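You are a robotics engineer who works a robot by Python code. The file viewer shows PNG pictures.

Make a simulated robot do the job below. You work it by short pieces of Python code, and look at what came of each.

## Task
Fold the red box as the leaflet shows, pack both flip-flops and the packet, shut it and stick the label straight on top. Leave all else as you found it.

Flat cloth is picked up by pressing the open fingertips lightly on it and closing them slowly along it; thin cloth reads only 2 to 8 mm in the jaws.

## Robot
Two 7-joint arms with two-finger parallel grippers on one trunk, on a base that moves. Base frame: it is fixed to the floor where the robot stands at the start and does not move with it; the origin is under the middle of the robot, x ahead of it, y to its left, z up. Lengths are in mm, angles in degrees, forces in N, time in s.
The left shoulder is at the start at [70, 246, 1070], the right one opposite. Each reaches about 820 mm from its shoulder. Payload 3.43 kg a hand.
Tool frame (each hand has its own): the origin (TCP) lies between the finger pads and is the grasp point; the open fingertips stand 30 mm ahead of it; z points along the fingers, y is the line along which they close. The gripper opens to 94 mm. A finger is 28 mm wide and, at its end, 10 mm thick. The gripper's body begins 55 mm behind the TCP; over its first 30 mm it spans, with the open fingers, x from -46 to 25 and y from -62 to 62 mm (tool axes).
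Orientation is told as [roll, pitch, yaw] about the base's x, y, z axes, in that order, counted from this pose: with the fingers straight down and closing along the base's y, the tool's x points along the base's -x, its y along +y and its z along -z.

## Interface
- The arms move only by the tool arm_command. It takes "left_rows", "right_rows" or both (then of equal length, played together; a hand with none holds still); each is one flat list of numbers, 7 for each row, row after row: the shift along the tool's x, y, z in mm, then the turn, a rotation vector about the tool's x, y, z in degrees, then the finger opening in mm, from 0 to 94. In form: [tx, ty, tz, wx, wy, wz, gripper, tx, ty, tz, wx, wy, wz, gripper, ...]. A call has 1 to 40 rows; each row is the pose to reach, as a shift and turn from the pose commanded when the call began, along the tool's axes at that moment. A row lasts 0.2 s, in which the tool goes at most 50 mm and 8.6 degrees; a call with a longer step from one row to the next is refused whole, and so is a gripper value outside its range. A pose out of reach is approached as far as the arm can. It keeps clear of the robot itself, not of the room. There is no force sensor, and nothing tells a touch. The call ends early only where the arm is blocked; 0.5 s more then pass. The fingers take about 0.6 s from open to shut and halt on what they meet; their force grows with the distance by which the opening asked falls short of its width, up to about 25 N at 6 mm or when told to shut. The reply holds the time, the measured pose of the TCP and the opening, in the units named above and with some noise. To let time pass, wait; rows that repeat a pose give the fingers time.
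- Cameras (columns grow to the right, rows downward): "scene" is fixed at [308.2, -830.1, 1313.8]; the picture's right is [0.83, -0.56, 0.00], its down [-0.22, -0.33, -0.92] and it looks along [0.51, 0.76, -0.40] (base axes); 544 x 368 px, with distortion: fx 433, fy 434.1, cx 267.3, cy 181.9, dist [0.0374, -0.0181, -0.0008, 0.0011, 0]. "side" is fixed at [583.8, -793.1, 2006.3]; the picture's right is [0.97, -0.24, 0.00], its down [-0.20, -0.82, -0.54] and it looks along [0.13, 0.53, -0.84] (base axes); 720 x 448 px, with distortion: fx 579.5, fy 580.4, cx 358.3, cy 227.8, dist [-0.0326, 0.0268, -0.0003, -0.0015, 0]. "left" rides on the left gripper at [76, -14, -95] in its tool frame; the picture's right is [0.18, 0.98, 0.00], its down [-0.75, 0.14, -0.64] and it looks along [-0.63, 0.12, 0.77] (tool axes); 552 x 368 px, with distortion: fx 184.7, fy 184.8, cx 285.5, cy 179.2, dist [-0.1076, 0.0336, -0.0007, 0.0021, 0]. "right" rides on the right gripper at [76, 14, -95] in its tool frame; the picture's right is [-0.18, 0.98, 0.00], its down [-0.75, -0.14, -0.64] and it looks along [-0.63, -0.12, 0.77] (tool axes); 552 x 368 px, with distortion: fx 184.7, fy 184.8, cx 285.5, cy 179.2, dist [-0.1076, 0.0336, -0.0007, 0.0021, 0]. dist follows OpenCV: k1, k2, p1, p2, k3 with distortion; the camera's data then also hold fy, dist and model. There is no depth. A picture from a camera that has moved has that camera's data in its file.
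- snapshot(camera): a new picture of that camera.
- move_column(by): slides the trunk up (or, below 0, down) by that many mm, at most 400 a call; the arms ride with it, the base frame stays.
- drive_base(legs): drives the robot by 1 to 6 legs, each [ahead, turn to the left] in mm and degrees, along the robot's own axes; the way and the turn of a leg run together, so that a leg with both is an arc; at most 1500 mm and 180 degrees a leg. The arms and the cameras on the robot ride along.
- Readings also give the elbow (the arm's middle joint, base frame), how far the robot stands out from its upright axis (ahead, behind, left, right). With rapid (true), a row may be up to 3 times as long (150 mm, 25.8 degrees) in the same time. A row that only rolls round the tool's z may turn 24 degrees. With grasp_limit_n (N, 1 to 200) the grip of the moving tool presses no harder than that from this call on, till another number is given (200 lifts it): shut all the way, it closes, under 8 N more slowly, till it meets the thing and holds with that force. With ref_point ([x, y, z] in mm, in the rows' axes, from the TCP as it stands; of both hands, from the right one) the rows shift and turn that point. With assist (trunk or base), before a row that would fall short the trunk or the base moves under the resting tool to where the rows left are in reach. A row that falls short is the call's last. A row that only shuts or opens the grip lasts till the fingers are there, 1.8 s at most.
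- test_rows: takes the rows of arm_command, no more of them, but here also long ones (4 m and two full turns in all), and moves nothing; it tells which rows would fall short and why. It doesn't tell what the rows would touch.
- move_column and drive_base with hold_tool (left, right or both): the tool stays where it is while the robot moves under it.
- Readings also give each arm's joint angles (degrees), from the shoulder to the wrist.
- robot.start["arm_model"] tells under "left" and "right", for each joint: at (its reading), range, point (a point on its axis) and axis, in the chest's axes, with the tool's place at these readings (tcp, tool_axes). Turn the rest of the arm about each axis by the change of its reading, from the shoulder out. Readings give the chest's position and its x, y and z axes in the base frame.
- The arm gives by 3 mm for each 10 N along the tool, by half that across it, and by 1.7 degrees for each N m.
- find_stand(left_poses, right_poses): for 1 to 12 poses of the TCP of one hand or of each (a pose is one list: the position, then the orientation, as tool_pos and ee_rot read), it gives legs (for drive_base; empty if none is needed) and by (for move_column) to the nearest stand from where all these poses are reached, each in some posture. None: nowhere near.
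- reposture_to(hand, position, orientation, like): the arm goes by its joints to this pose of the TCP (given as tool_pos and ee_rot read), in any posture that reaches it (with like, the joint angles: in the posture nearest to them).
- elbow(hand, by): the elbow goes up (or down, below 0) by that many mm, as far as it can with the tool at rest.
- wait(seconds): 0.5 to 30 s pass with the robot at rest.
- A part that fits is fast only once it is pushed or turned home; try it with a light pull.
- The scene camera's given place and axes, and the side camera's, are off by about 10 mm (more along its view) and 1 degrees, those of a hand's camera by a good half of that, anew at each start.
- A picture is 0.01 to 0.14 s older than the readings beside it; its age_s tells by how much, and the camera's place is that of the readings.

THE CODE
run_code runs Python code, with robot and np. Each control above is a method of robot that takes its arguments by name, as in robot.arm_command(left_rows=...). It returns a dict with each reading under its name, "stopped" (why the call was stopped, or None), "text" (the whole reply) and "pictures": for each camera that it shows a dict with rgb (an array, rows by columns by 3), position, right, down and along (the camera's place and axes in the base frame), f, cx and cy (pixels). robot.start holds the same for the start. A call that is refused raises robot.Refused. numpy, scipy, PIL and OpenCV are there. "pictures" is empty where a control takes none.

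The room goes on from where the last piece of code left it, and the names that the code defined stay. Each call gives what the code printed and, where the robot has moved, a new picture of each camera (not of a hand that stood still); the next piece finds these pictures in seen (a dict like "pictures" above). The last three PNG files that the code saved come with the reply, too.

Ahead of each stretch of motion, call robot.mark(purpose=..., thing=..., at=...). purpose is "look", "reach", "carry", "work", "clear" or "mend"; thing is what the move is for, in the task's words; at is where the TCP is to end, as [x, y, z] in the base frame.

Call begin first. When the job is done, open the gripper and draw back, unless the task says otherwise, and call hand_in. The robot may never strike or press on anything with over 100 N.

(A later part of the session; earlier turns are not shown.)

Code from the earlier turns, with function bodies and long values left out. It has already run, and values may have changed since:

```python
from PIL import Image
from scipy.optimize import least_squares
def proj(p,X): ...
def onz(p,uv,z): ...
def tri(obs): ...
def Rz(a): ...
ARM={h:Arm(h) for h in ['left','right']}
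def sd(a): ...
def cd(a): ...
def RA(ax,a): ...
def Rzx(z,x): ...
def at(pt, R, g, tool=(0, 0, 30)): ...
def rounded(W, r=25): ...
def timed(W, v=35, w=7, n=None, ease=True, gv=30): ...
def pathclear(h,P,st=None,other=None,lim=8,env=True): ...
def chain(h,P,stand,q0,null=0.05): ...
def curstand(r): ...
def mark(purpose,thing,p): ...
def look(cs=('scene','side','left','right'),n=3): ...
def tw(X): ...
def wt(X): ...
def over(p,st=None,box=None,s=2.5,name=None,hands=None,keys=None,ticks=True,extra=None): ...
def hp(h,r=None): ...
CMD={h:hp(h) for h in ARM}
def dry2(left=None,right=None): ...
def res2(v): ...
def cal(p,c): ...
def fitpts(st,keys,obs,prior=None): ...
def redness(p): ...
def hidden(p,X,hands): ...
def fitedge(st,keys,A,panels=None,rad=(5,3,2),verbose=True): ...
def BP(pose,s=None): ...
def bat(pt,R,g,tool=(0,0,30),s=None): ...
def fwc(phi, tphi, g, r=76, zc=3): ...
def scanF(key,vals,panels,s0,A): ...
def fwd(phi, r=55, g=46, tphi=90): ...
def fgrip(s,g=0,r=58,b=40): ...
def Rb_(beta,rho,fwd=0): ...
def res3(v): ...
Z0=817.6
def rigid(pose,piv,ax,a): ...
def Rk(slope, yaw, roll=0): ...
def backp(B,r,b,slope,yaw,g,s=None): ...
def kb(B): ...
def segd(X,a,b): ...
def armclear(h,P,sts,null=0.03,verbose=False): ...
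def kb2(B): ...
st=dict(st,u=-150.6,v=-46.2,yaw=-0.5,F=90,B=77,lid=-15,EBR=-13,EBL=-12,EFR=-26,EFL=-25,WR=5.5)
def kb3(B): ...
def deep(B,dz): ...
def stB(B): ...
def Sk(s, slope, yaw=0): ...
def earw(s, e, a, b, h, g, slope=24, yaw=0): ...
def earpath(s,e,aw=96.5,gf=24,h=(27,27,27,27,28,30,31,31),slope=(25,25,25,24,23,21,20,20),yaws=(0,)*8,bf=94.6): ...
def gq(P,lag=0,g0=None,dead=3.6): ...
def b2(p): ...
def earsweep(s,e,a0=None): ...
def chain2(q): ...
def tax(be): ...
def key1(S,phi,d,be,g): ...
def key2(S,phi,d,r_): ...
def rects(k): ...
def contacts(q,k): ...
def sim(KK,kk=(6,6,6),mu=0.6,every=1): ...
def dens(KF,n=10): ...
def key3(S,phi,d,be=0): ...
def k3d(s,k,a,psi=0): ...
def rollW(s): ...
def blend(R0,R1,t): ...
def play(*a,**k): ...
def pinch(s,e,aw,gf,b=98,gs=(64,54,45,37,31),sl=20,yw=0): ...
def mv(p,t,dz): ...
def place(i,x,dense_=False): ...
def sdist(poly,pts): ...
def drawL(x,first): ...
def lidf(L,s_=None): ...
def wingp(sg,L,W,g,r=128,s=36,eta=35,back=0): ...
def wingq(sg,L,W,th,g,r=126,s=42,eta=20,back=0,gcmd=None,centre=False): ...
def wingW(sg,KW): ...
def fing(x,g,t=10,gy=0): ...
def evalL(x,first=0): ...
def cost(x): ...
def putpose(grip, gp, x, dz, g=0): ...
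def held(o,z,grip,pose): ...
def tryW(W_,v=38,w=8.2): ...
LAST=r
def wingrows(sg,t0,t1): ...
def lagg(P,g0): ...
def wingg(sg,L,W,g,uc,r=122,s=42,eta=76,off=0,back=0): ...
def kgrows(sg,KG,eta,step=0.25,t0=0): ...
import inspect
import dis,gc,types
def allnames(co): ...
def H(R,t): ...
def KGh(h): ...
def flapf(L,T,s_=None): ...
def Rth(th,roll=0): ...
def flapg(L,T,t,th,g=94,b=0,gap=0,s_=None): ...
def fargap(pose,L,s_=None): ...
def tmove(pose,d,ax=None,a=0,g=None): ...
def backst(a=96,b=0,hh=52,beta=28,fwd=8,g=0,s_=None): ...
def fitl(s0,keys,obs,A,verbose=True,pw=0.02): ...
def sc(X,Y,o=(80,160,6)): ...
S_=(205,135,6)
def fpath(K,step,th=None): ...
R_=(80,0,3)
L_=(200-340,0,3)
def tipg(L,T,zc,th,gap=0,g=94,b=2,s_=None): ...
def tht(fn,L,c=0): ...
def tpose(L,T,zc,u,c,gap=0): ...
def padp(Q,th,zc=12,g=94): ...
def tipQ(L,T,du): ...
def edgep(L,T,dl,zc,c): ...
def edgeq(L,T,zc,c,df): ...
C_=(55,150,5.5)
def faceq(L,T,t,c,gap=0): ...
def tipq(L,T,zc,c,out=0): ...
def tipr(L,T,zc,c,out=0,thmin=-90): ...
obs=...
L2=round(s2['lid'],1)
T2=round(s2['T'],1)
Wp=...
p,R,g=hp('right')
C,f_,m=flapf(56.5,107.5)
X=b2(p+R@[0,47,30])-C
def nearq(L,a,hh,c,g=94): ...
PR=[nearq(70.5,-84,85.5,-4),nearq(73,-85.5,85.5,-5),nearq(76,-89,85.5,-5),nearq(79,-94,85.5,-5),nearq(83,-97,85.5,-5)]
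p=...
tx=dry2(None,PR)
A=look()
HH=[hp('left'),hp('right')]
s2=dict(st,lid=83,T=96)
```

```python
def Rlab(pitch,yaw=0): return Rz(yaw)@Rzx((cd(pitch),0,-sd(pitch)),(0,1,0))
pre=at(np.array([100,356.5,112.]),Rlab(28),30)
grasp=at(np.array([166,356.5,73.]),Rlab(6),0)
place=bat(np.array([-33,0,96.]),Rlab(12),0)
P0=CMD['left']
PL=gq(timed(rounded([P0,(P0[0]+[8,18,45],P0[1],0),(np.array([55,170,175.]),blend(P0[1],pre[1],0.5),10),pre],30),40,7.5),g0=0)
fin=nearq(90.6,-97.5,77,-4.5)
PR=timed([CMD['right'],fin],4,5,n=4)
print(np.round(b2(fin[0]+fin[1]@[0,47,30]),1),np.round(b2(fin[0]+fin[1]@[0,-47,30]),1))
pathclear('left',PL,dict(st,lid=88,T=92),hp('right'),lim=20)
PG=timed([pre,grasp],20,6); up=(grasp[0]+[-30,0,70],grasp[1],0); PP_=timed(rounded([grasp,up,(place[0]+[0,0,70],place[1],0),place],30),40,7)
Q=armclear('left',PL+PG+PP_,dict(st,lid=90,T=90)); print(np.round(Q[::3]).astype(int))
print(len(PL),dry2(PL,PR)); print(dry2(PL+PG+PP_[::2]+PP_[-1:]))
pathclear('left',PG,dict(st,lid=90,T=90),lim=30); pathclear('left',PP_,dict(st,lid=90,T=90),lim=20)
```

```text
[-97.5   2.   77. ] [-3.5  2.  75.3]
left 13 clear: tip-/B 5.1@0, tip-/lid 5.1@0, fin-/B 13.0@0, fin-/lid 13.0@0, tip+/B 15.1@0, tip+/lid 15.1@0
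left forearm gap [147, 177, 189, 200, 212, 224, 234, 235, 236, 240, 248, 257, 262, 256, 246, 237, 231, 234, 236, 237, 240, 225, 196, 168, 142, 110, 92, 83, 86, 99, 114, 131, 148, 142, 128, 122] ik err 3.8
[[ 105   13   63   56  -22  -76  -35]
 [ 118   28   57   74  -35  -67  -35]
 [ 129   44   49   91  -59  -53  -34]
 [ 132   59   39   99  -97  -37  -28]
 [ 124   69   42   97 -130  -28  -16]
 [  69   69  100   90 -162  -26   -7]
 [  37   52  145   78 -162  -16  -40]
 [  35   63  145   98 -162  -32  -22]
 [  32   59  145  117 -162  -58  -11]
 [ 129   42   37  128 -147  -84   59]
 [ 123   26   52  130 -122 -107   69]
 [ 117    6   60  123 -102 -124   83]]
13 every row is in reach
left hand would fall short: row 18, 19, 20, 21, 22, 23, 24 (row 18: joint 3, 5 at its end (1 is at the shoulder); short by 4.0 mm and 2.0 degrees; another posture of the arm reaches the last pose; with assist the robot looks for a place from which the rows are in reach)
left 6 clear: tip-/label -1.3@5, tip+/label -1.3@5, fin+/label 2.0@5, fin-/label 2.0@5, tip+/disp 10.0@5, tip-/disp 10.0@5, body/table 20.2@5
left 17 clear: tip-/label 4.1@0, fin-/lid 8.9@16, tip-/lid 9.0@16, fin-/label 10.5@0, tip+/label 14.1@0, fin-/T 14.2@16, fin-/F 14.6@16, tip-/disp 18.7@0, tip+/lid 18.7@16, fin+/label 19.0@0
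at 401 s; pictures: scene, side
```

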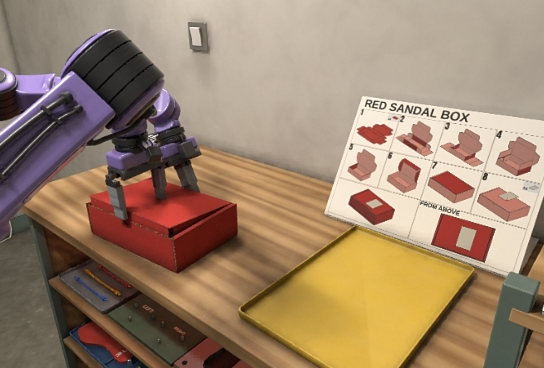

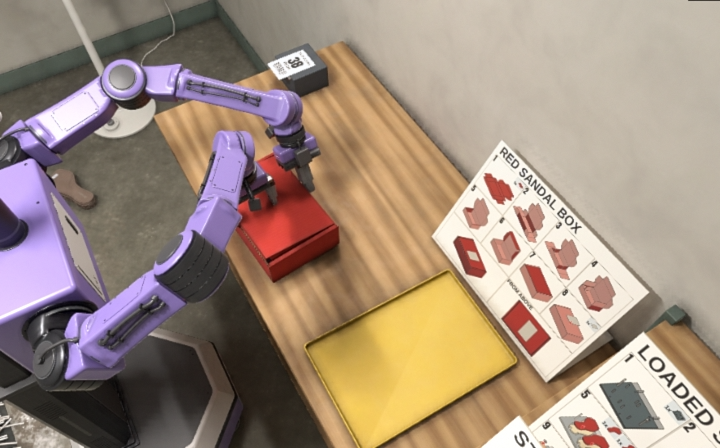

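```python
for yw in (-15,-25,-35):
    Rg=Rlab(4,yw); grasp=at(np.array([164,356.5,73.]),Rg,0)
    pre=at(np.array([164,356.5,73.])+Rz(yw)@[-62,0,34],Rlab(24,yw),30)
    place=bat(np.array([-35,0,98.]),RA((0,1,0),12)@Rg,0)
    PL=gq(timed(rounded([P0,(P0[0]+[8,18,45],P0[1],0),(np.array([55,185,175.]),blend(P0[1],pre[1],0.5),10),pre],30),40,7.5),g0=0)
    PG=timed([pre,grasp],20,6); up=(grasp[0]+[-30,0,70],grasp[1],0); PP_=timed(rounded([grasp,up,(place[0]+[0,0,70],place[1],0),place],30),40,7)
    Q=armclear('left',PL+PG+PP_,dict(st,lid=90,T=90)); n=len(PL); m_=n+len(PG)
    print(yw,np.round(Q[[n-1,m_-1,m_+3,m_+8,-1]]).astype(int).tolist())
    print(dry2(PL+PG+PP_[::2]+PP_[-1:]))
    pathclear('left',PG[-1:],dict(st,lid=90,T=90),lim=25); pathclear('left',PP_[-1:],dict(st,lid=90,T=90),lim=20)
```

```text
left forearm gap [148, 178, 188, 200, 214, 230, 245, 252, 261, 274, 292, 308, 317, 312, 303, 295, 288, 284, 282, 284, 289, 272, 242, 212, 184, 157, 133, 115, 106, 107, 118, 134, 151, 145, 127, 120] ik err 0.0
-15 [[109, 75, 58, 88, -69, -12, -100], [37, 53, 145, 70, -35, -12, -169], [74, 76, 95, 100, -31, 14, -160], [127, 59, 39, 129, -20, 57, -169], [129, 3, 45, 130, -2, 95, -152]]
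every row is in reach
left 1 clear: tip+/label -1.5@0, tip-/label -1.5@0, fin+/label -0.1@0, fin-/label -0.1@0, tip+/disp 8.4@0, tip-/disp 8.4@0, body/table 17.1@0
left 1 clear: tip-/lid 10.3@0, fin-/lid 11.9@0, fin-/T 19.0@0, fin-/F 19.4@0, tip+/lid 20.0@0
left forearm gap [147, 176, 186, 197, 211, 228, 245, 258, 269, 284, 304, 327, 347, 356, 352, 342, 333, 325, 316, 309, 316, 323, 306, 275, 245, 215, 187, 160, 137, 121, 113, 114, 125, 141, 133, 115, 108] ik err 0.4
-25 [[90, 74, 80, 77, -30, -28, -140], [42, 50, 145, 59, -26, -33, -170], [44, 72, 131, 93, -34, -9, -154], [119, 70, 48, 127, -20, 37, -169], [126, 14, 43, 133, -16, 87, -153]]
every row is in reach
left 1 clear: tip+/label -1.5@0, tip-/label -1.5@0, fin+/label -0.1@0, fin-/label -0.1@0, tip+/disp 6.1@0, tip-/disp 6.1@0, body/table 17.1@0
left 1 clear: tip-/lid 9.9@0, fin-/lid 11.1@0, cam/SL 16.3@0, body/F 17.5@0, cam/F 17.9@0, cam/PL 18.4@0, cam/EFL 18.9@0, fin-/T 19.0@0, body/lid 19.1@0, body/T 19.1@0, tip+/lid 19.4@0, fin-/F 19.5@0
left forearm gap [148, 177, 187, 198, 214, 233, 253, 268, 285, 305, 330, 358, 381, 385, 380, 368, 355, 335, 316, 306, 319, 341, 337, 305, 275, 245, 215, 187, 161, 139, 122, 115, 117, 127, 117, 98, 90] ik err 0.0
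-35 [[84, 68, 88, 62, -14, -48, -151], [52, 46, 140, 42, -17, -55, -170], [45, 69, 134, 84, -19, -28, -162], [112, 74, 55, 122, -25, 17, -159], [120, 27, 43, 134, -27, 74, -154]]
every row is in reach
left 1 clear: tip+/label -1.5@0, tip-/label -1.5@0, fin+/label -0.1@0, fin-/label -0.1@0, tip+/disp 4.0@0, tip-/disp 4.0@0, body/table 17.1@0
left 1 clear: cam/SL 3.3@0, cam/PL 3.4@0, cam/F 4.9@0, cam/IL 6.1@0, body/F 6.2@0, cam/EFL 6.9@0, body/lid 7.7@0, body/T 7.7@0, cam/lid 8.3@0, tip-/lid 9.5@0, cam/T 10.1@0, fin-/lid 10.3@0, cam/WL 11.5@0, tip+/lid 19.1@0, fin-/T 19.1@0, fin-/F 19.7@0
at 401 s; pictures: scene, side
```

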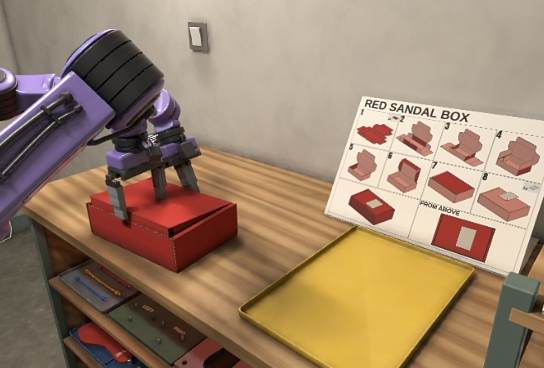

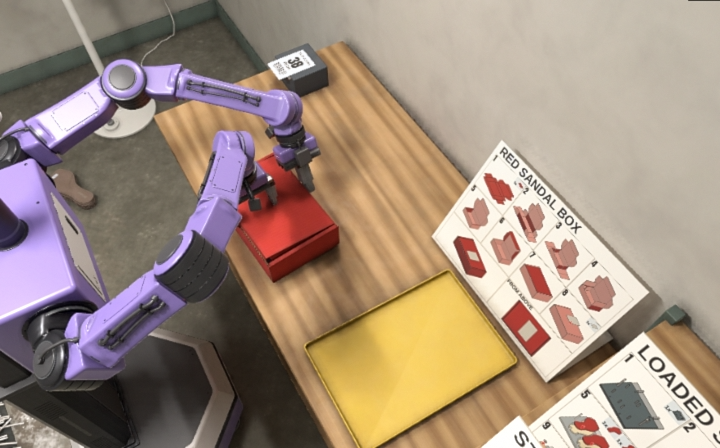

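```python
stand=curstand(LAST); Rc=Rz(stand[2]); cc=np.array([stand[0],stand[1],stand[3]-Z0])
def joints(h,q): return ARM[h].fk(q)[2]@Rc.T+cc
def Rlab(pitch,yaw=0,side=1): return Rz(yaw)@Rzx((cd(pitch),0,-sd(pitch)),(0,side,0))
for side in (1,-1):
  for yw in (0,-20,-30):
    Rg=Rlab(4,yw,side); grasp=at(np.array([164,356.5,73.]),Rg,0)
    pre=at(np.array([164,356.5,73.])+Rz(yw)@[-62,0,34],Rlab(24,yw,side),30)
    place=bat(np.array([-35,0,98.]),RA((0,1,0),12)@Rg,0)
    mids=[blend(P0[1],pre[1],0.5)] if side==1 else [Rzx((sd(30),-0.2,-cd(30)),(-cd(30),0,-sd(30))),Rzx((sd(30),-0.2,-cd(30)),(cd(30),0,sd(30)))]
    for mR in mids:
        PL=timed(rounded([P0,(P0[0]+[8,18,45],P0[1],0),(np.array([55,185,195.]),mR,10),pre],30),40,8)
        PG=timed([pre,grasp],20,6); up=(grasp[0]+[-30,0,70],grasp[1],0); PP_=timed(rounded([grasp,up,(place[0]+[0,0,70],place[1],0),place],30),40,7)
        Q,E=chain('left',PL+PG+PP_,stand,LAST['left_joint angles'],0.0); n=len(PL); m_=n+len(PG)
        print(side,yw,n,'err',round(E.max(),1),'maxstep',round(np.abs(np.diff(Q,axis=0)).max()),[ (np.round(Q[i]).astype(int).tolist(),np.round(joints('left',Q[i])[3]).astype(int).tolist()) for i in (n-1,m_-1,-1)])
```

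```text
1 0 13 err 5.8 maxstep 102 [([120, 70, 45, 98, -146, -27, -4], [-403, 459, 295]), ([36, 52, 145, 78, -162, -13, -41], [-383, 411, 114]), ([103, 10, 64, 121, -108, -129, 80], [-235, 215, 308])]
1 -20 14 err 0.4 maxstep 23 [([98, 75, 71, 83, -44, -20, -127], [-413, 466, 258]), ([39, 52, 145, 65, -30, -22, -170], [-376, 411, 121]), ([119, 16, 49, 132, -15, 95, -165], [-261, 251, 375])]
1 -30 14 err 0.0 maxstep 31 [([88, 71, 83, 70, -20, -38, -147], [-394, 458, 246]), ([46, 48, 144, 52, -23, -44, -170], [-352, 397, 128]), ([113, 29, 50, 134, -24, 81, -166], [-268, 313, 340])]
-1 0 25 err 0.0 maxstep 9 [([142, 39, 0, 98, -28, 25, 67], [-354, 374, 414]), ([114, 41, 17, 79, -49, 51, 67], [-299, 374, 319]), ([134, -11, 48, 121, 21, 99, 28], [-308, 114, 435])]
-1 0 28 err 15.8 maxstep 73 [([131, 65, 29, 98, -154, -24, -170], [-395, 449, 324]), ([91, 61, 72, 83, -162, -30, -170], [-350, 432, 247]), ([112, 5, 59, 121, -105, -122, -97], [-246, 192, 350])]
-1 -20 23 err 0.0 maxstep 19 [([119, 71, 43, 83, -17, -15, 32], [-405, 461, 290]), ([55, 60, 114, 65, 20, -20, -25], [-368, 429, 168]), ([44, 32, 108, 132, -44, 94, -46], [-332, 323, 73])]
-1 -20 30 err 23.8 maxstep 58 [([139, 54, 12, 86, -162, 8, -170], [-379, 423, 369]), ([109, 57, 47, 75, -162, -3, -170], [-342, 422, 293]), ([66, 35, 91, 132, -158, -98, -151], [-287, 334, 150])]
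-1 -30 22 err 0.0 maxstep 22 [([110, 68, 52, 70, 2, -35, 19], [-387, 453, 281]), ([75, 56, 83, 52, 39, -43, -19], [-338, 417, 203]), ([37, 38, 116, 134, -31, 74, -44], [-361, 351, 66])]
-1 -30 31 err 28.9 maxstep 66 [([137, 48, 9, 79, -162, 20, -170], [-361, 405, 379]), ([112, 53, 39, 69, -162, 10, -170], [-331, 411, 305]), ([90, 40, 70, 134, -162, -80, -141], [-279, 358, 243])]
at 401 s; pictures: none, as the robot has not moved
```

```python
Rg=Rlab(4,0,-1); grasp=at(np.array([164,356.5,73.]),Rg,0)
pre=at(np.array([104,356.5,107.]),Rlab(24,0,-1),30)
place=bat(np.array([-35,0,98.]),RA((0,1,0),12)@Rg,0)
mR=Rzx((sd(30),-0.2,-cd(30)),(-cd(30),0,-sd(30)))
PL=gq(timed(rounded([P0,(P0[0]+[10,25,45],P0[1],0),(np.array([55,215,200.]),mR,10),pre],30),40,8.3),g0=0)
PG=timed([pre,grasp],20,6); up=(grasp[0]+[-30,0,70],grasp[1],0); PP_=timed(rounded([grasp,up,(place[0]+[0,0,70],place[1],0),place],30),45,7)
pathclear('left',PL[1:],dict(st,lid=88,T=92),hp('right'),lim=40)
Q,E=chain('left',PL,stand,LAST['left_joint angles'],0.0); print(np.round(Q[::2]).astype(int))
fin=nearq(90.6,-98,77,-4.5); PR=timed([CMD['right'],fin],4,5,n=4)
t1=dry2(PL,PR); t2=dry2(PL+PG[1::2]+PP_[2::3]+PP_[-1:]); print(len(PL),t1,t2)
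if t1.startswith('every') and t2.startswith('every'):
    mark('reach','label',PL[-1][0])
    r=play(left=PL,right=PR)
    A=look()
    HH=[hp('left'),hp('right')]
    over(A['scene'],None,(55,150,250,285),5.5,'a.png',hands=HH)
    over(A['side'],None,(205,135,350,290),6,'b.png')
    over(A['left'],None,None,2.2,'c.png',extra=[[(141,318.4,74),(257,318.4,74),(257,394.7,74),(141,394.7,74),(141,318.4,74)]])
```

```text
left 23 clear: tip-/B 22.5@0, tip-/lid 22.5@0, tip+/B 29.9@0, tip+/lid 29.9@0
[[105  14  63  56 -22 -76 -35]
 [112  22  60  63 -22 -74 -26]
 [118  29  55  72 -25 -65 -14]
 [125  34  48  79 -29 -59  -1]
 [133  37  41  83 -33 -54  13]
 [139  38  33  86 -35 -51  28]
 [143  41  27  89 -38 -42  38]
 [145  44  21  93 -42 -29  46]
 [147  44  14  95 -44 -15  54]
 [147  42   6  97 -43   0  61]
 [145  39   1  98 -37  14  65]
 [142  38   0  98 -30  23  68]]
24 every row is in reach every row is in reach
left [ 75.6 355.2 117.7] err [-0.9 -1.3 -1.5] [-0.2 -0.   0.1] g 30.0 q [142, 38, 0, 98, -28, 25, 68]
right [-111.3  -61.6  108.3] err [ 1.  -1.7  2.1] [ 0.1 -0.8 -0. ] g 94.0 q [124, 10, 58, 90, -30, -82, -9]
t 406.6 chest z 1070.2
at 407 s; pictures: scene, right, left, side, a.png, b.png, c.png
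```

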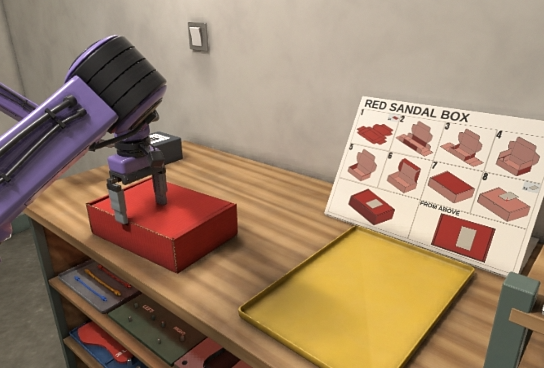

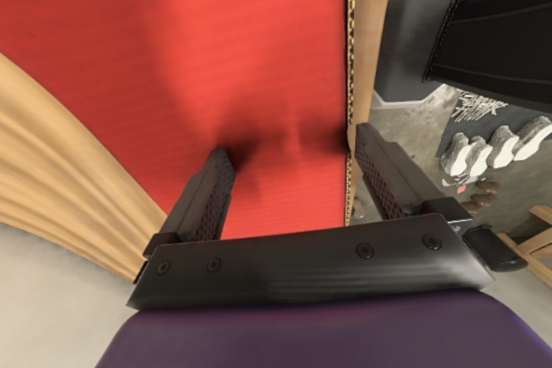

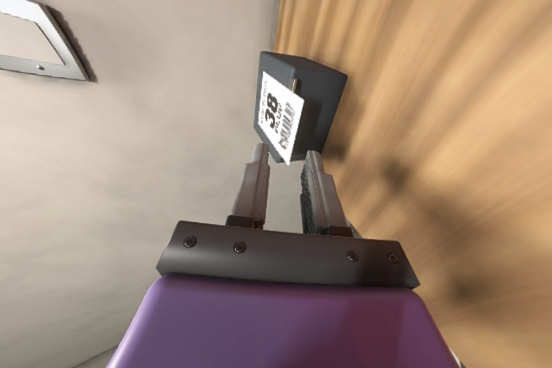

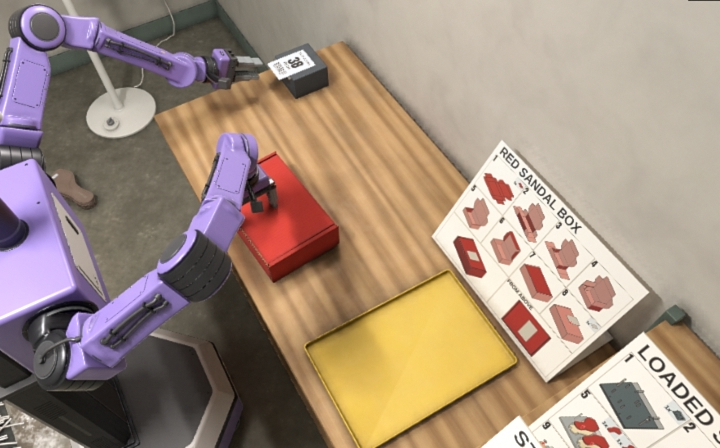

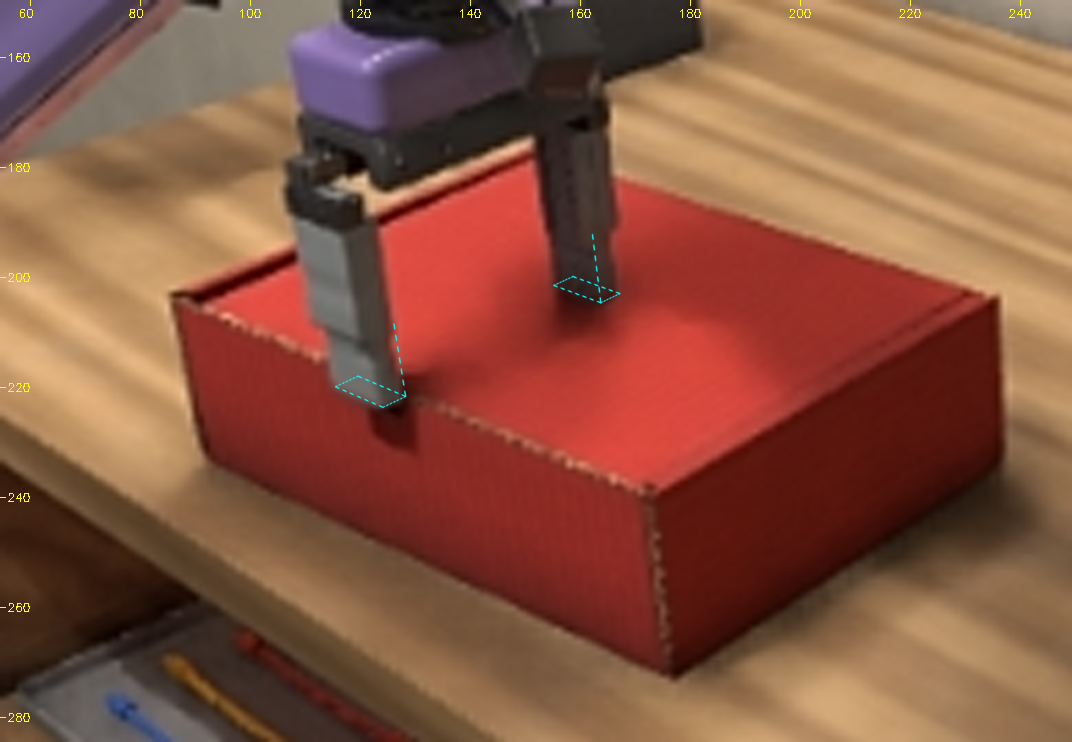

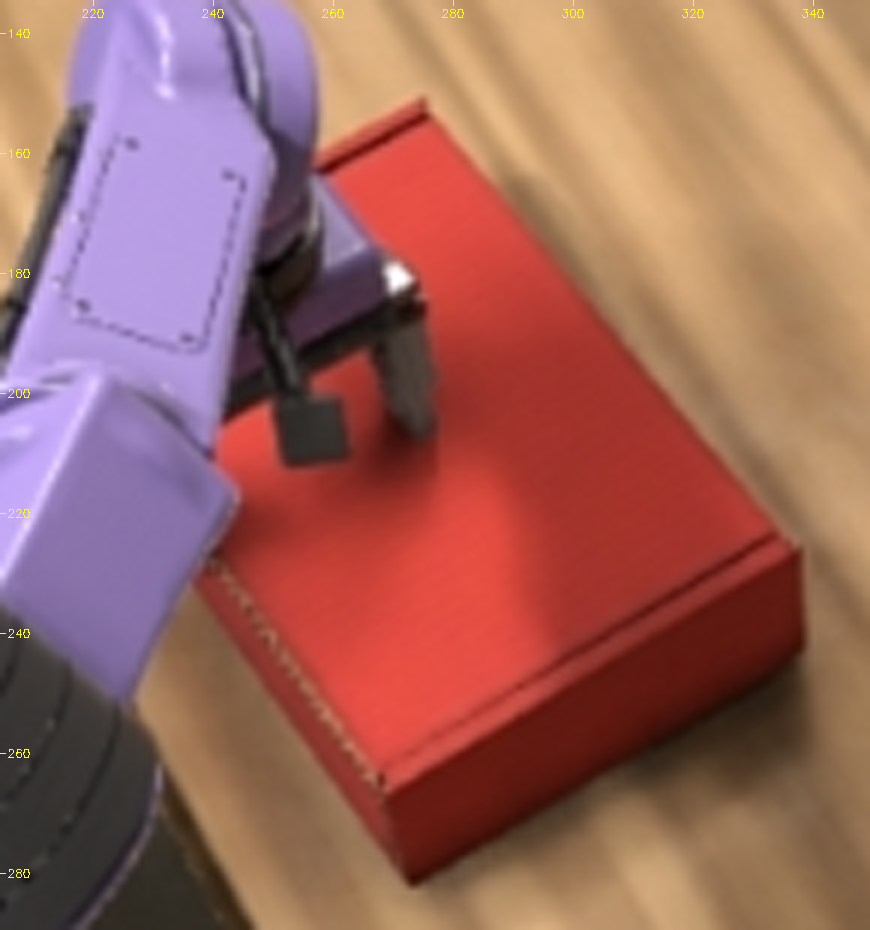

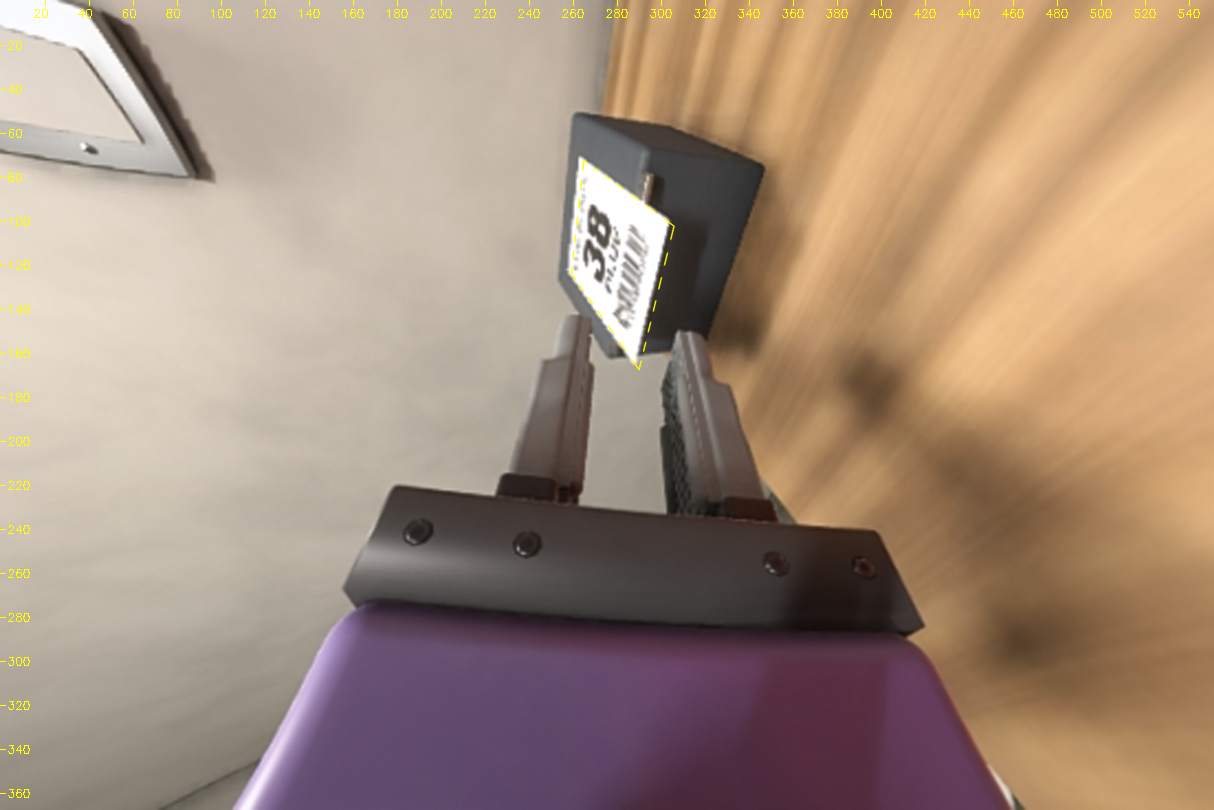

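```python
over(A['left'],None,(245,45,355,175),8,'a.png')
over(A['side'],None,(245,35,335,105),11,'b.png')
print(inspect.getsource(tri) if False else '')
```

```text
at 407 s; pictures: a.png, b.png
```

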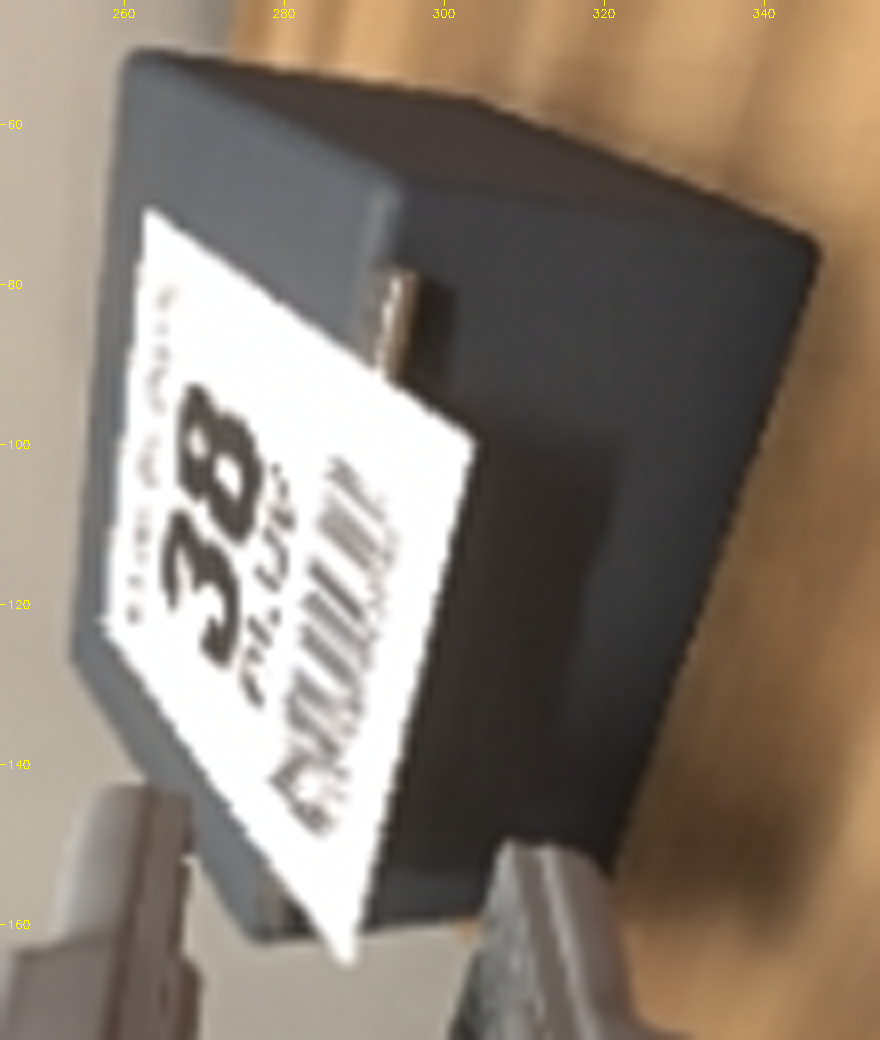

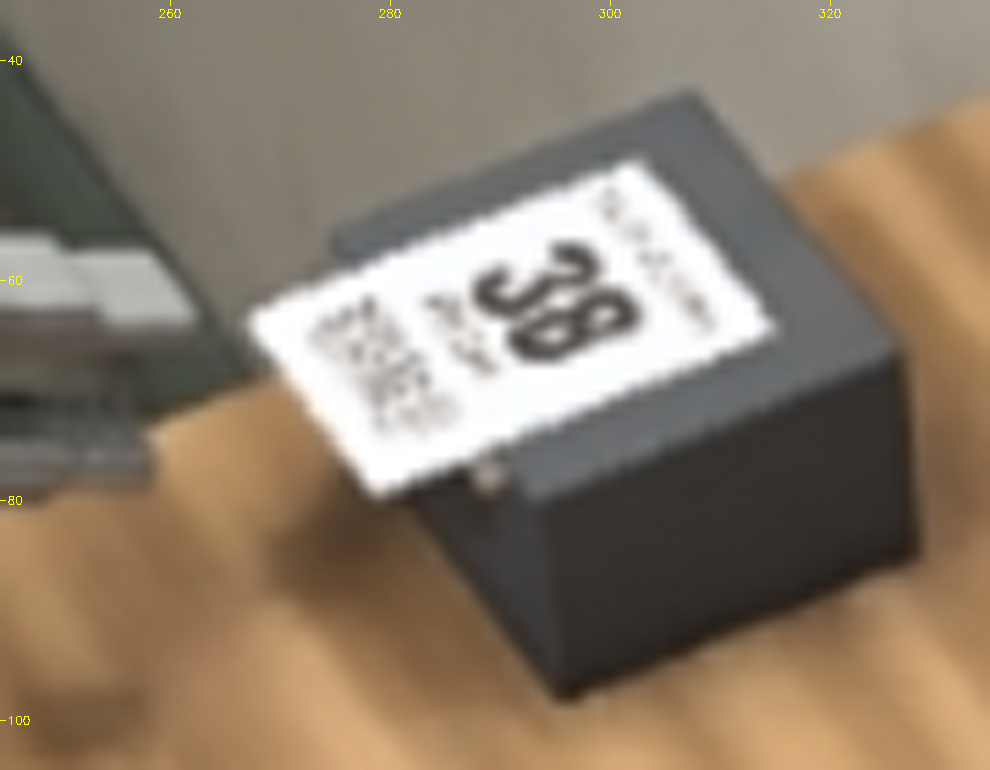

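```python
def tri2(ob):
    so=least_squares(lambda X:np.concatenate([proj(A[c_],tw(X[None]))[0]-uv for c_,uv in ob]),np.array([180,350,74.])); return so.x,np.round(so.fun,1)
La=(245,45,8); Sb=(245,35,11)
pts={'far right':((148,208),(778,328)),'near right':((476,440),(375,497)),'near left':((350,968),(246,320)),'far left':((103,625),(638,158)),'bar right':((408,272),(487,480)),'disp front right top':((400,184),(535,497)),'disp front right bottom':((822,248),(562,703))}
for k,(a,b) in pts.items():
    X,e=tri2([('left',sc(*a,La)),('side',sc(*b,Sb))]); print(k,np.round(X,1),e,np.round(wt(onz(A['left'],np.array([sc(*a,La)]),Z0+74)),1))
```

```text
Traceback (most recent call last):
  File "code190", line 6, in <module>
    X,e=tri2([('left',sc(*a,La)),('side',sc(*b,Sb))]); print(k,np.round(X,1),e,np.round(wt(onz(A['left'],np.array([sc(*a,La)]),Z0+74)),1))
                                                                                           ~~~^^^^^^^^^^^^^^^^^^^^^^^^^^^^^^^^^^^^^^^
  File "code3", line 26, in onz
    c,d=ray(p,uv); t=(z-c[2])/d[:,2]
        ~~~^^^^^^
  File "code3", line 22, in ray
    n=cv2.undistortPointsIter(np.array(uv,float).reshape(-1,1,2),K(p),np.array(p['dist'],float),None,None,(3,100,1e-9)).reshape(-1,2)
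                                                                 ~^^^
TypeError: 'list' object is not callable
at 407 s; pictures: none, as the robot has not moved
```

```python
print({k:(v if not hasattr(v,'shape') or np.size(v)<6 else '...') for k,v in A['left'].items()})
def K(p): return np.array([[p['f'],0,p['cx']],[0,p.get('fy',p['f']),p['cy']],[0,0,1.]])
mine=set('H W A PP SG KL KR Wn f r s2 s3 s4 nm c h sg a b KG fn src ins users used HH X obs S_ R_ L_ C_ p R g C f_ m y fw be Bk P0 p1 p2 p3 p4 p5 PL PR PR1 K1 n0 Ls Q q tgt hold tx th L T KF M a1 a2 a3 a4 Bk2 K k t Hh Q0 rh tg Wp E mid L0 L1 L2 T2 n1 PRrest Wb PB PA pre grasp place fin PG up PP_ yw Rg n m_ stand Rc cc side mids mR t1 t2 La Sb pts e i uv c_ Wv tri2 joints sc'.split())
for n_,o in list(globals().items()):
    if isinstance(o,types.FunctionType) and o.__globals__ is globals():
        u_=allnames(o.__code__)&mine
        if u_: print(n_,o.__code__.co_filename,u_)
for k,(a,b) in pts.items():
    X,e=tri2([('left',sc(*a,La)),('side',sc(*b,Sb))]); Y=wt(onz(A['left'],np.array([sc(*a,La)]),Z0+74)); print(k,np.round(X,1),e,np.round(Y,1),np.round(proj(A['left'],tw(Y))[0]-sc(*a,La),2))
```

```text
{'position': array([521.50853115, 360.03623981, 989.13302635]), 'right': array([-0.33655784, -0.28920791, -0.89615155]), 'down': array([-0.83502135,  0.53156418,  0.14205233]), 'along': array([ 0.43527941,  0.7961145 , -0.42039687]), 'f': 184.7, 'cx': 285.5, 'cy': 179.2, 'fy': 184.8, 'dist': array([-0.1076,  0.0336, -0.0007,  0.0021,  0.    ]), 'model': 'radial', 'age_s': 0.027, 'rgb': '...'}
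ray code3 {'K'}
tri2 code190 {'A'}
hinge <string> {'H'}
frames <string> {'H'}
res2 code22 {'KF'}
evalL code112 {'place'}
drawL code108 {'place'}
joints code187 {'Rc', 'cc'}
far right [256.3 316.1  77.2] [ 0.  -0.  -0.  -0.1] [[265.2 317.7  74. ]] [0. 0.]
near right [140.6 315.8  76.8] [ 0.1 -0.1 -0.  -0.4] [[145.2 317.3  74. ]] [-0.  0.]
near left [140.8 391.1  77. ] [ 0.1 -0.1 -0.1 -0.2] [[145.7 395.2  74. ]] [0. 0.]
far left [255.5 391.6  78. ] [-0.  0.  0.  0.] [[266.6 396.8  74. ]] [0. 0.]
bar right [166.4 304.1  75.7] [-0.2  0.1  0.   0.6] [[169.2 304.6  74. ]] [-0.  0.]
disp front right top [175.4 295.8  74.1] [-0.   0.   0.   0.1] [[175.6 295.8  74. ]] [-0.  0.]
disp front right bottom [175.5 296.    4. ] [ 0.1 -0.   0.1 -0.2] [[ 99.6 284.8  74. ]] [-0.  0.]
at 407 s; pictures: none, as the robot has not moved
```

```python
st.update(lid=90,T=90,WL=89,WR=89)
grasp=at(np.array([160.5,353.7,76.5]),Rlab(0,0,-1),22)
mid=at(np.array([130,353.7,79.]),Rlab(3,0,-1),26)
PL=gq(timed(rounded([CMD['left'],mid,grasp],12),14,5),g0=30)
wait_=bat(np.array([15,-92,150.]),Rth(0),0)
upR=(CMD['right'][0]+[0,0,28],CMD['right'][1],94)
PR=gq(timed(rounded([CMD['right'],upR,wait_],15),28,6,n=len(PL)),lag=0,g0=94)
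for p,q in zip(PL,PR): print(np.round(p[0]+30*p[1][:,2],1),round(np.degrees(np.arcsin(-p[1][2,2]))),round(p[2]),np.round(q[0]),round(q[2]))
PR=[(q[0],q[1],94 if i<3 else q[2]) for i,q in enumerate(PR)]
tx=dry2(PL,PR); print(tx)
if tx.startswith('every'):
    mark('reach','label',PL[-1][0])
    r=play(left=PL,right=PR)
    A=look()
    HH=[hp('left'),hp('right')]
    over(A['scene'],None,(55,120,250,285),5.5,'a.png')
    over(A['side'],None,(225,25,335,105),9,'b.png',hands=HH[:1])
    over(A['left'],None,(225,0,365,260),4,'c.png',hands=HH[:1],extra=[[(140.7,316,76.5),(256,316,76.5),(256,391.3,76.5),(140.7,391.3,76.5),(140.7,316,76.5)]])
```

```text
[106.8 356.2 104.1] 22 30 [-112.  -60.  116.] 94
[112.8 355.6  97.8] 17 30 [-107.  -66.  136.] 88
[118.7 355.   91.6] 13 30 [-94. -82. 146.] 71
[124.5 354.3  85.4] 8 30 [-81. -98. 154.] 53
[133.5 353.8  79.8] 3 22 [ -68. -114.  162.] 36
[146.2 353.7  77.7] 1 22 [ -54. -131.  171.] 19
[156.  353.7  76.9] 0 22 [ -44. -143.  177.] 6
[160.5 353.7  76.5] 0 22 [ -40. -149.  180.] 0
every row is in reach
left [129.8 353.5  75.6] err [-0.7 -0.2 -0.9] [-0.   0.2  0.1] g 22.1 q [113, 40, 15, 80, -51, 58, 67]
right [ -38.8 -148.1  182. ] err [1.  0.5 2. ] [0.2 0.1 0.1] g 49.9 q [125, 18, 58, 77, -23, -98, -20]
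t 409.3 chest z 1070.5
at 411 s; pictures: scene, right, left, side, a.png, b.png, c.png
```

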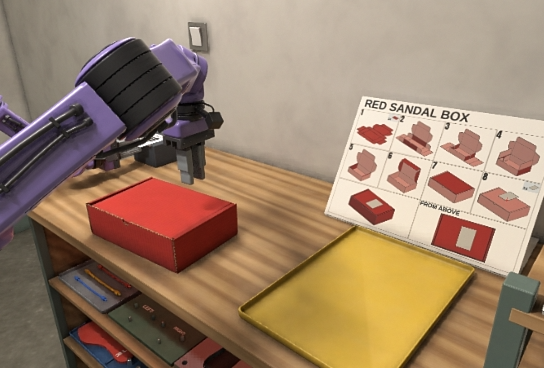

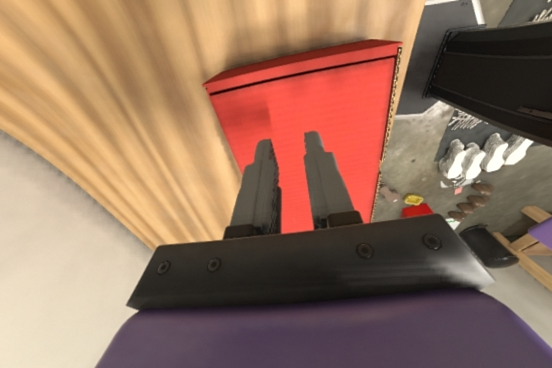

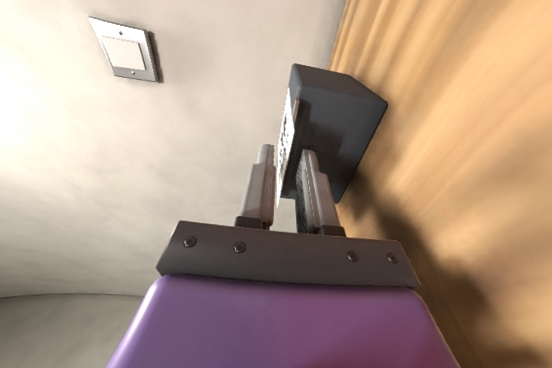

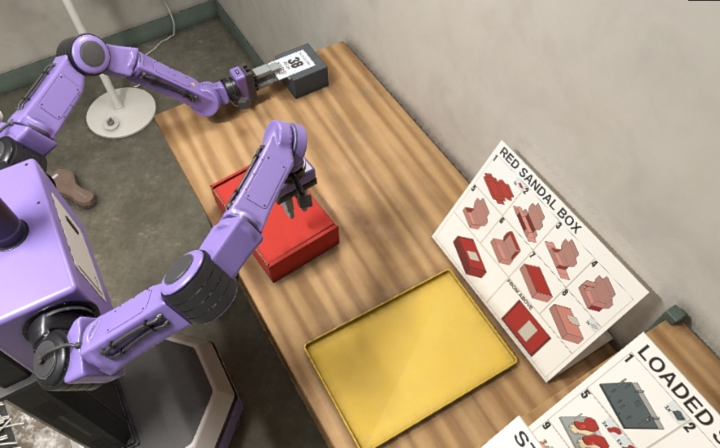

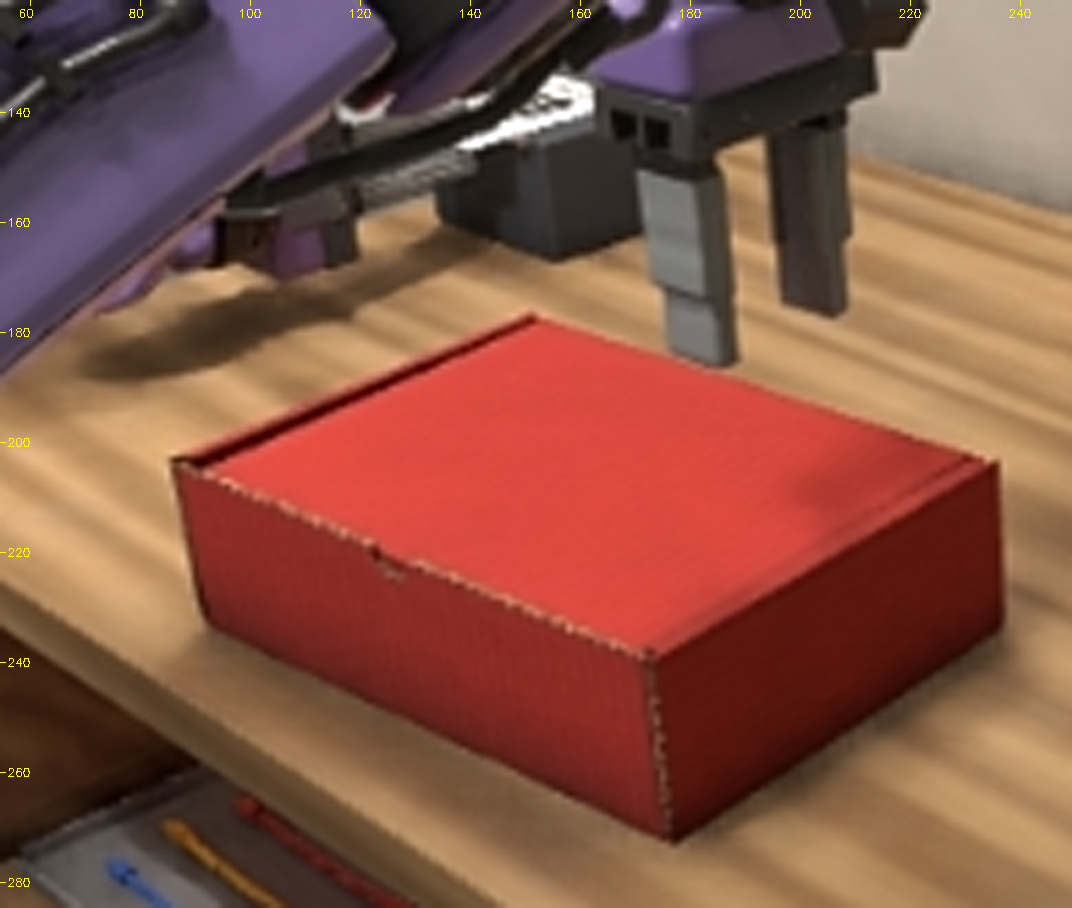

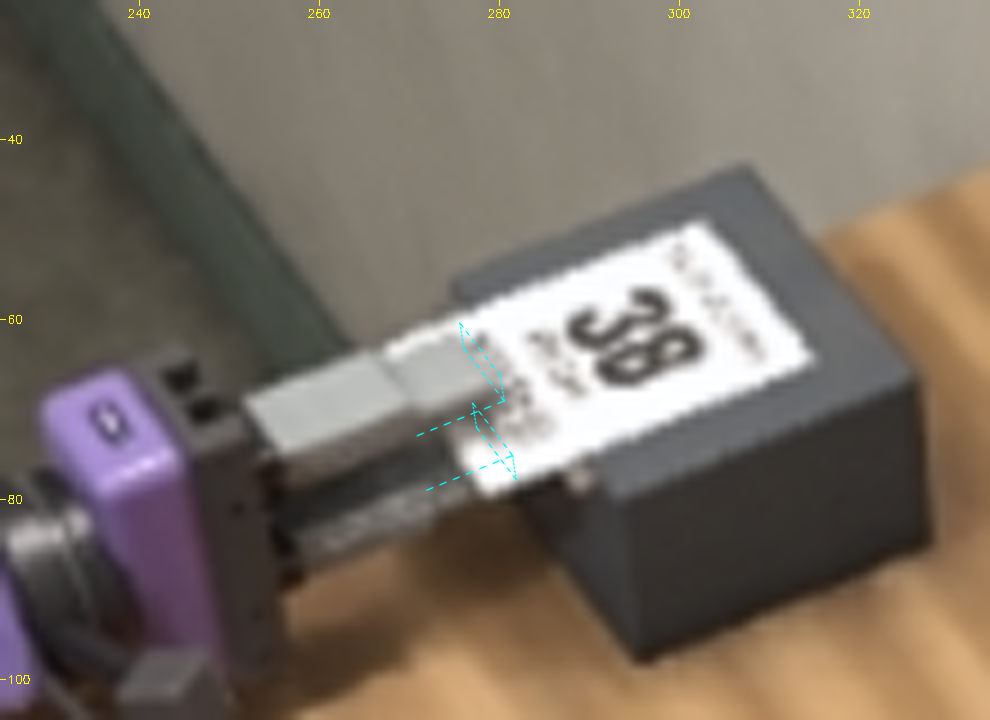

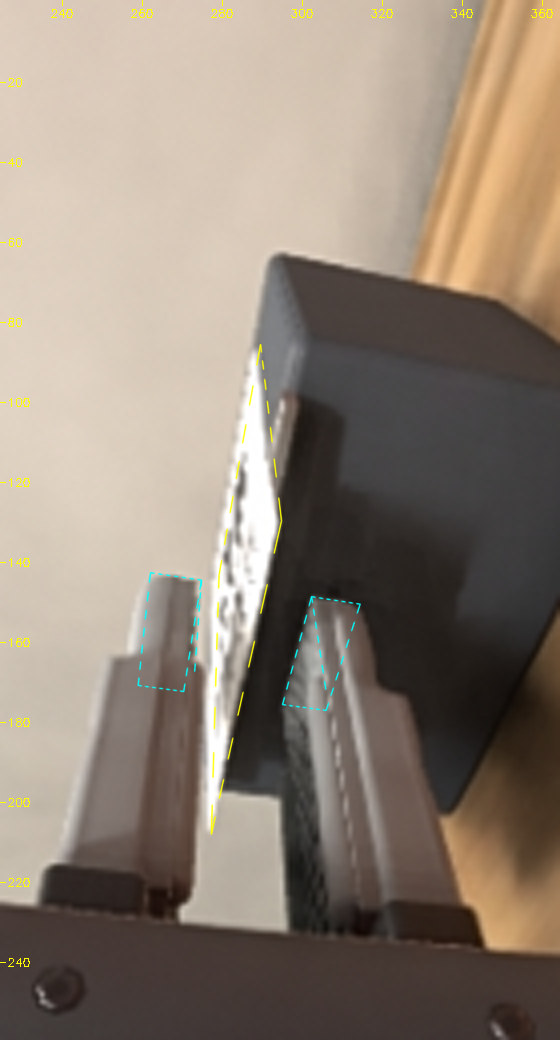

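```python
g1=(CMD['left'][0]+[0.5,0,1.3],CMD['left'][1],0)
mark('carry','label',g1[0]+[-55,0,40])
r=play(left=[g1],grasp_limit_n=20)
A0=look(('left','side')); grip=hp('left')
PL=[(g1[0]+d,g1[1],0) for d in np.array([[-3,0,1],[-9,0,3],[-18,0,7],[-30,0,15],[-44,0,27],[-55,0,40]],float)]
r=play(left=PL)
A=look()
HH=[hp('left'),hp('right')]
over(A['side'],None,(205,15,345,115),7,'b.png',hands=HH[:1])
Image.fromarray(np.hstack([over(A0['left'],None,(225,0,365,260),4),over(A['left'],None,(225,0,365,260),4)])).save('c.png')
```

```text
left [129.6 353.6  77.6] err [-1.4 -0.1 -0.2] [-0.   0.1  0.1] g 0.8 q [114, 40, 15, 80, -51, 58, 67]
right [ -39.2 -148.5  182. ] err [0.5 0.1 2. ] [-0.   0.1  0.1] g 0.3 q [125, 18, 58, 77, -23, -98, -20]
t 411.9 chest z 1070.5
left [ 74.9 353.7 118.3] err [-1.1 -0.   0.5] [-0.1  0.4  0.1] g 0.8 q [130, 48, 8, 98, -52, 59, 59]
right [ -38.8 -148.2  181.6] err [1.  0.4 1.6] [-0.   0.1  0.1] g 0.3 q [125, 18, 58, 77, -23, -98, -20]
t 413.5 chest z 1070.5
at 414 s; pictures: scene, right, left, side, b.png, c.png
```

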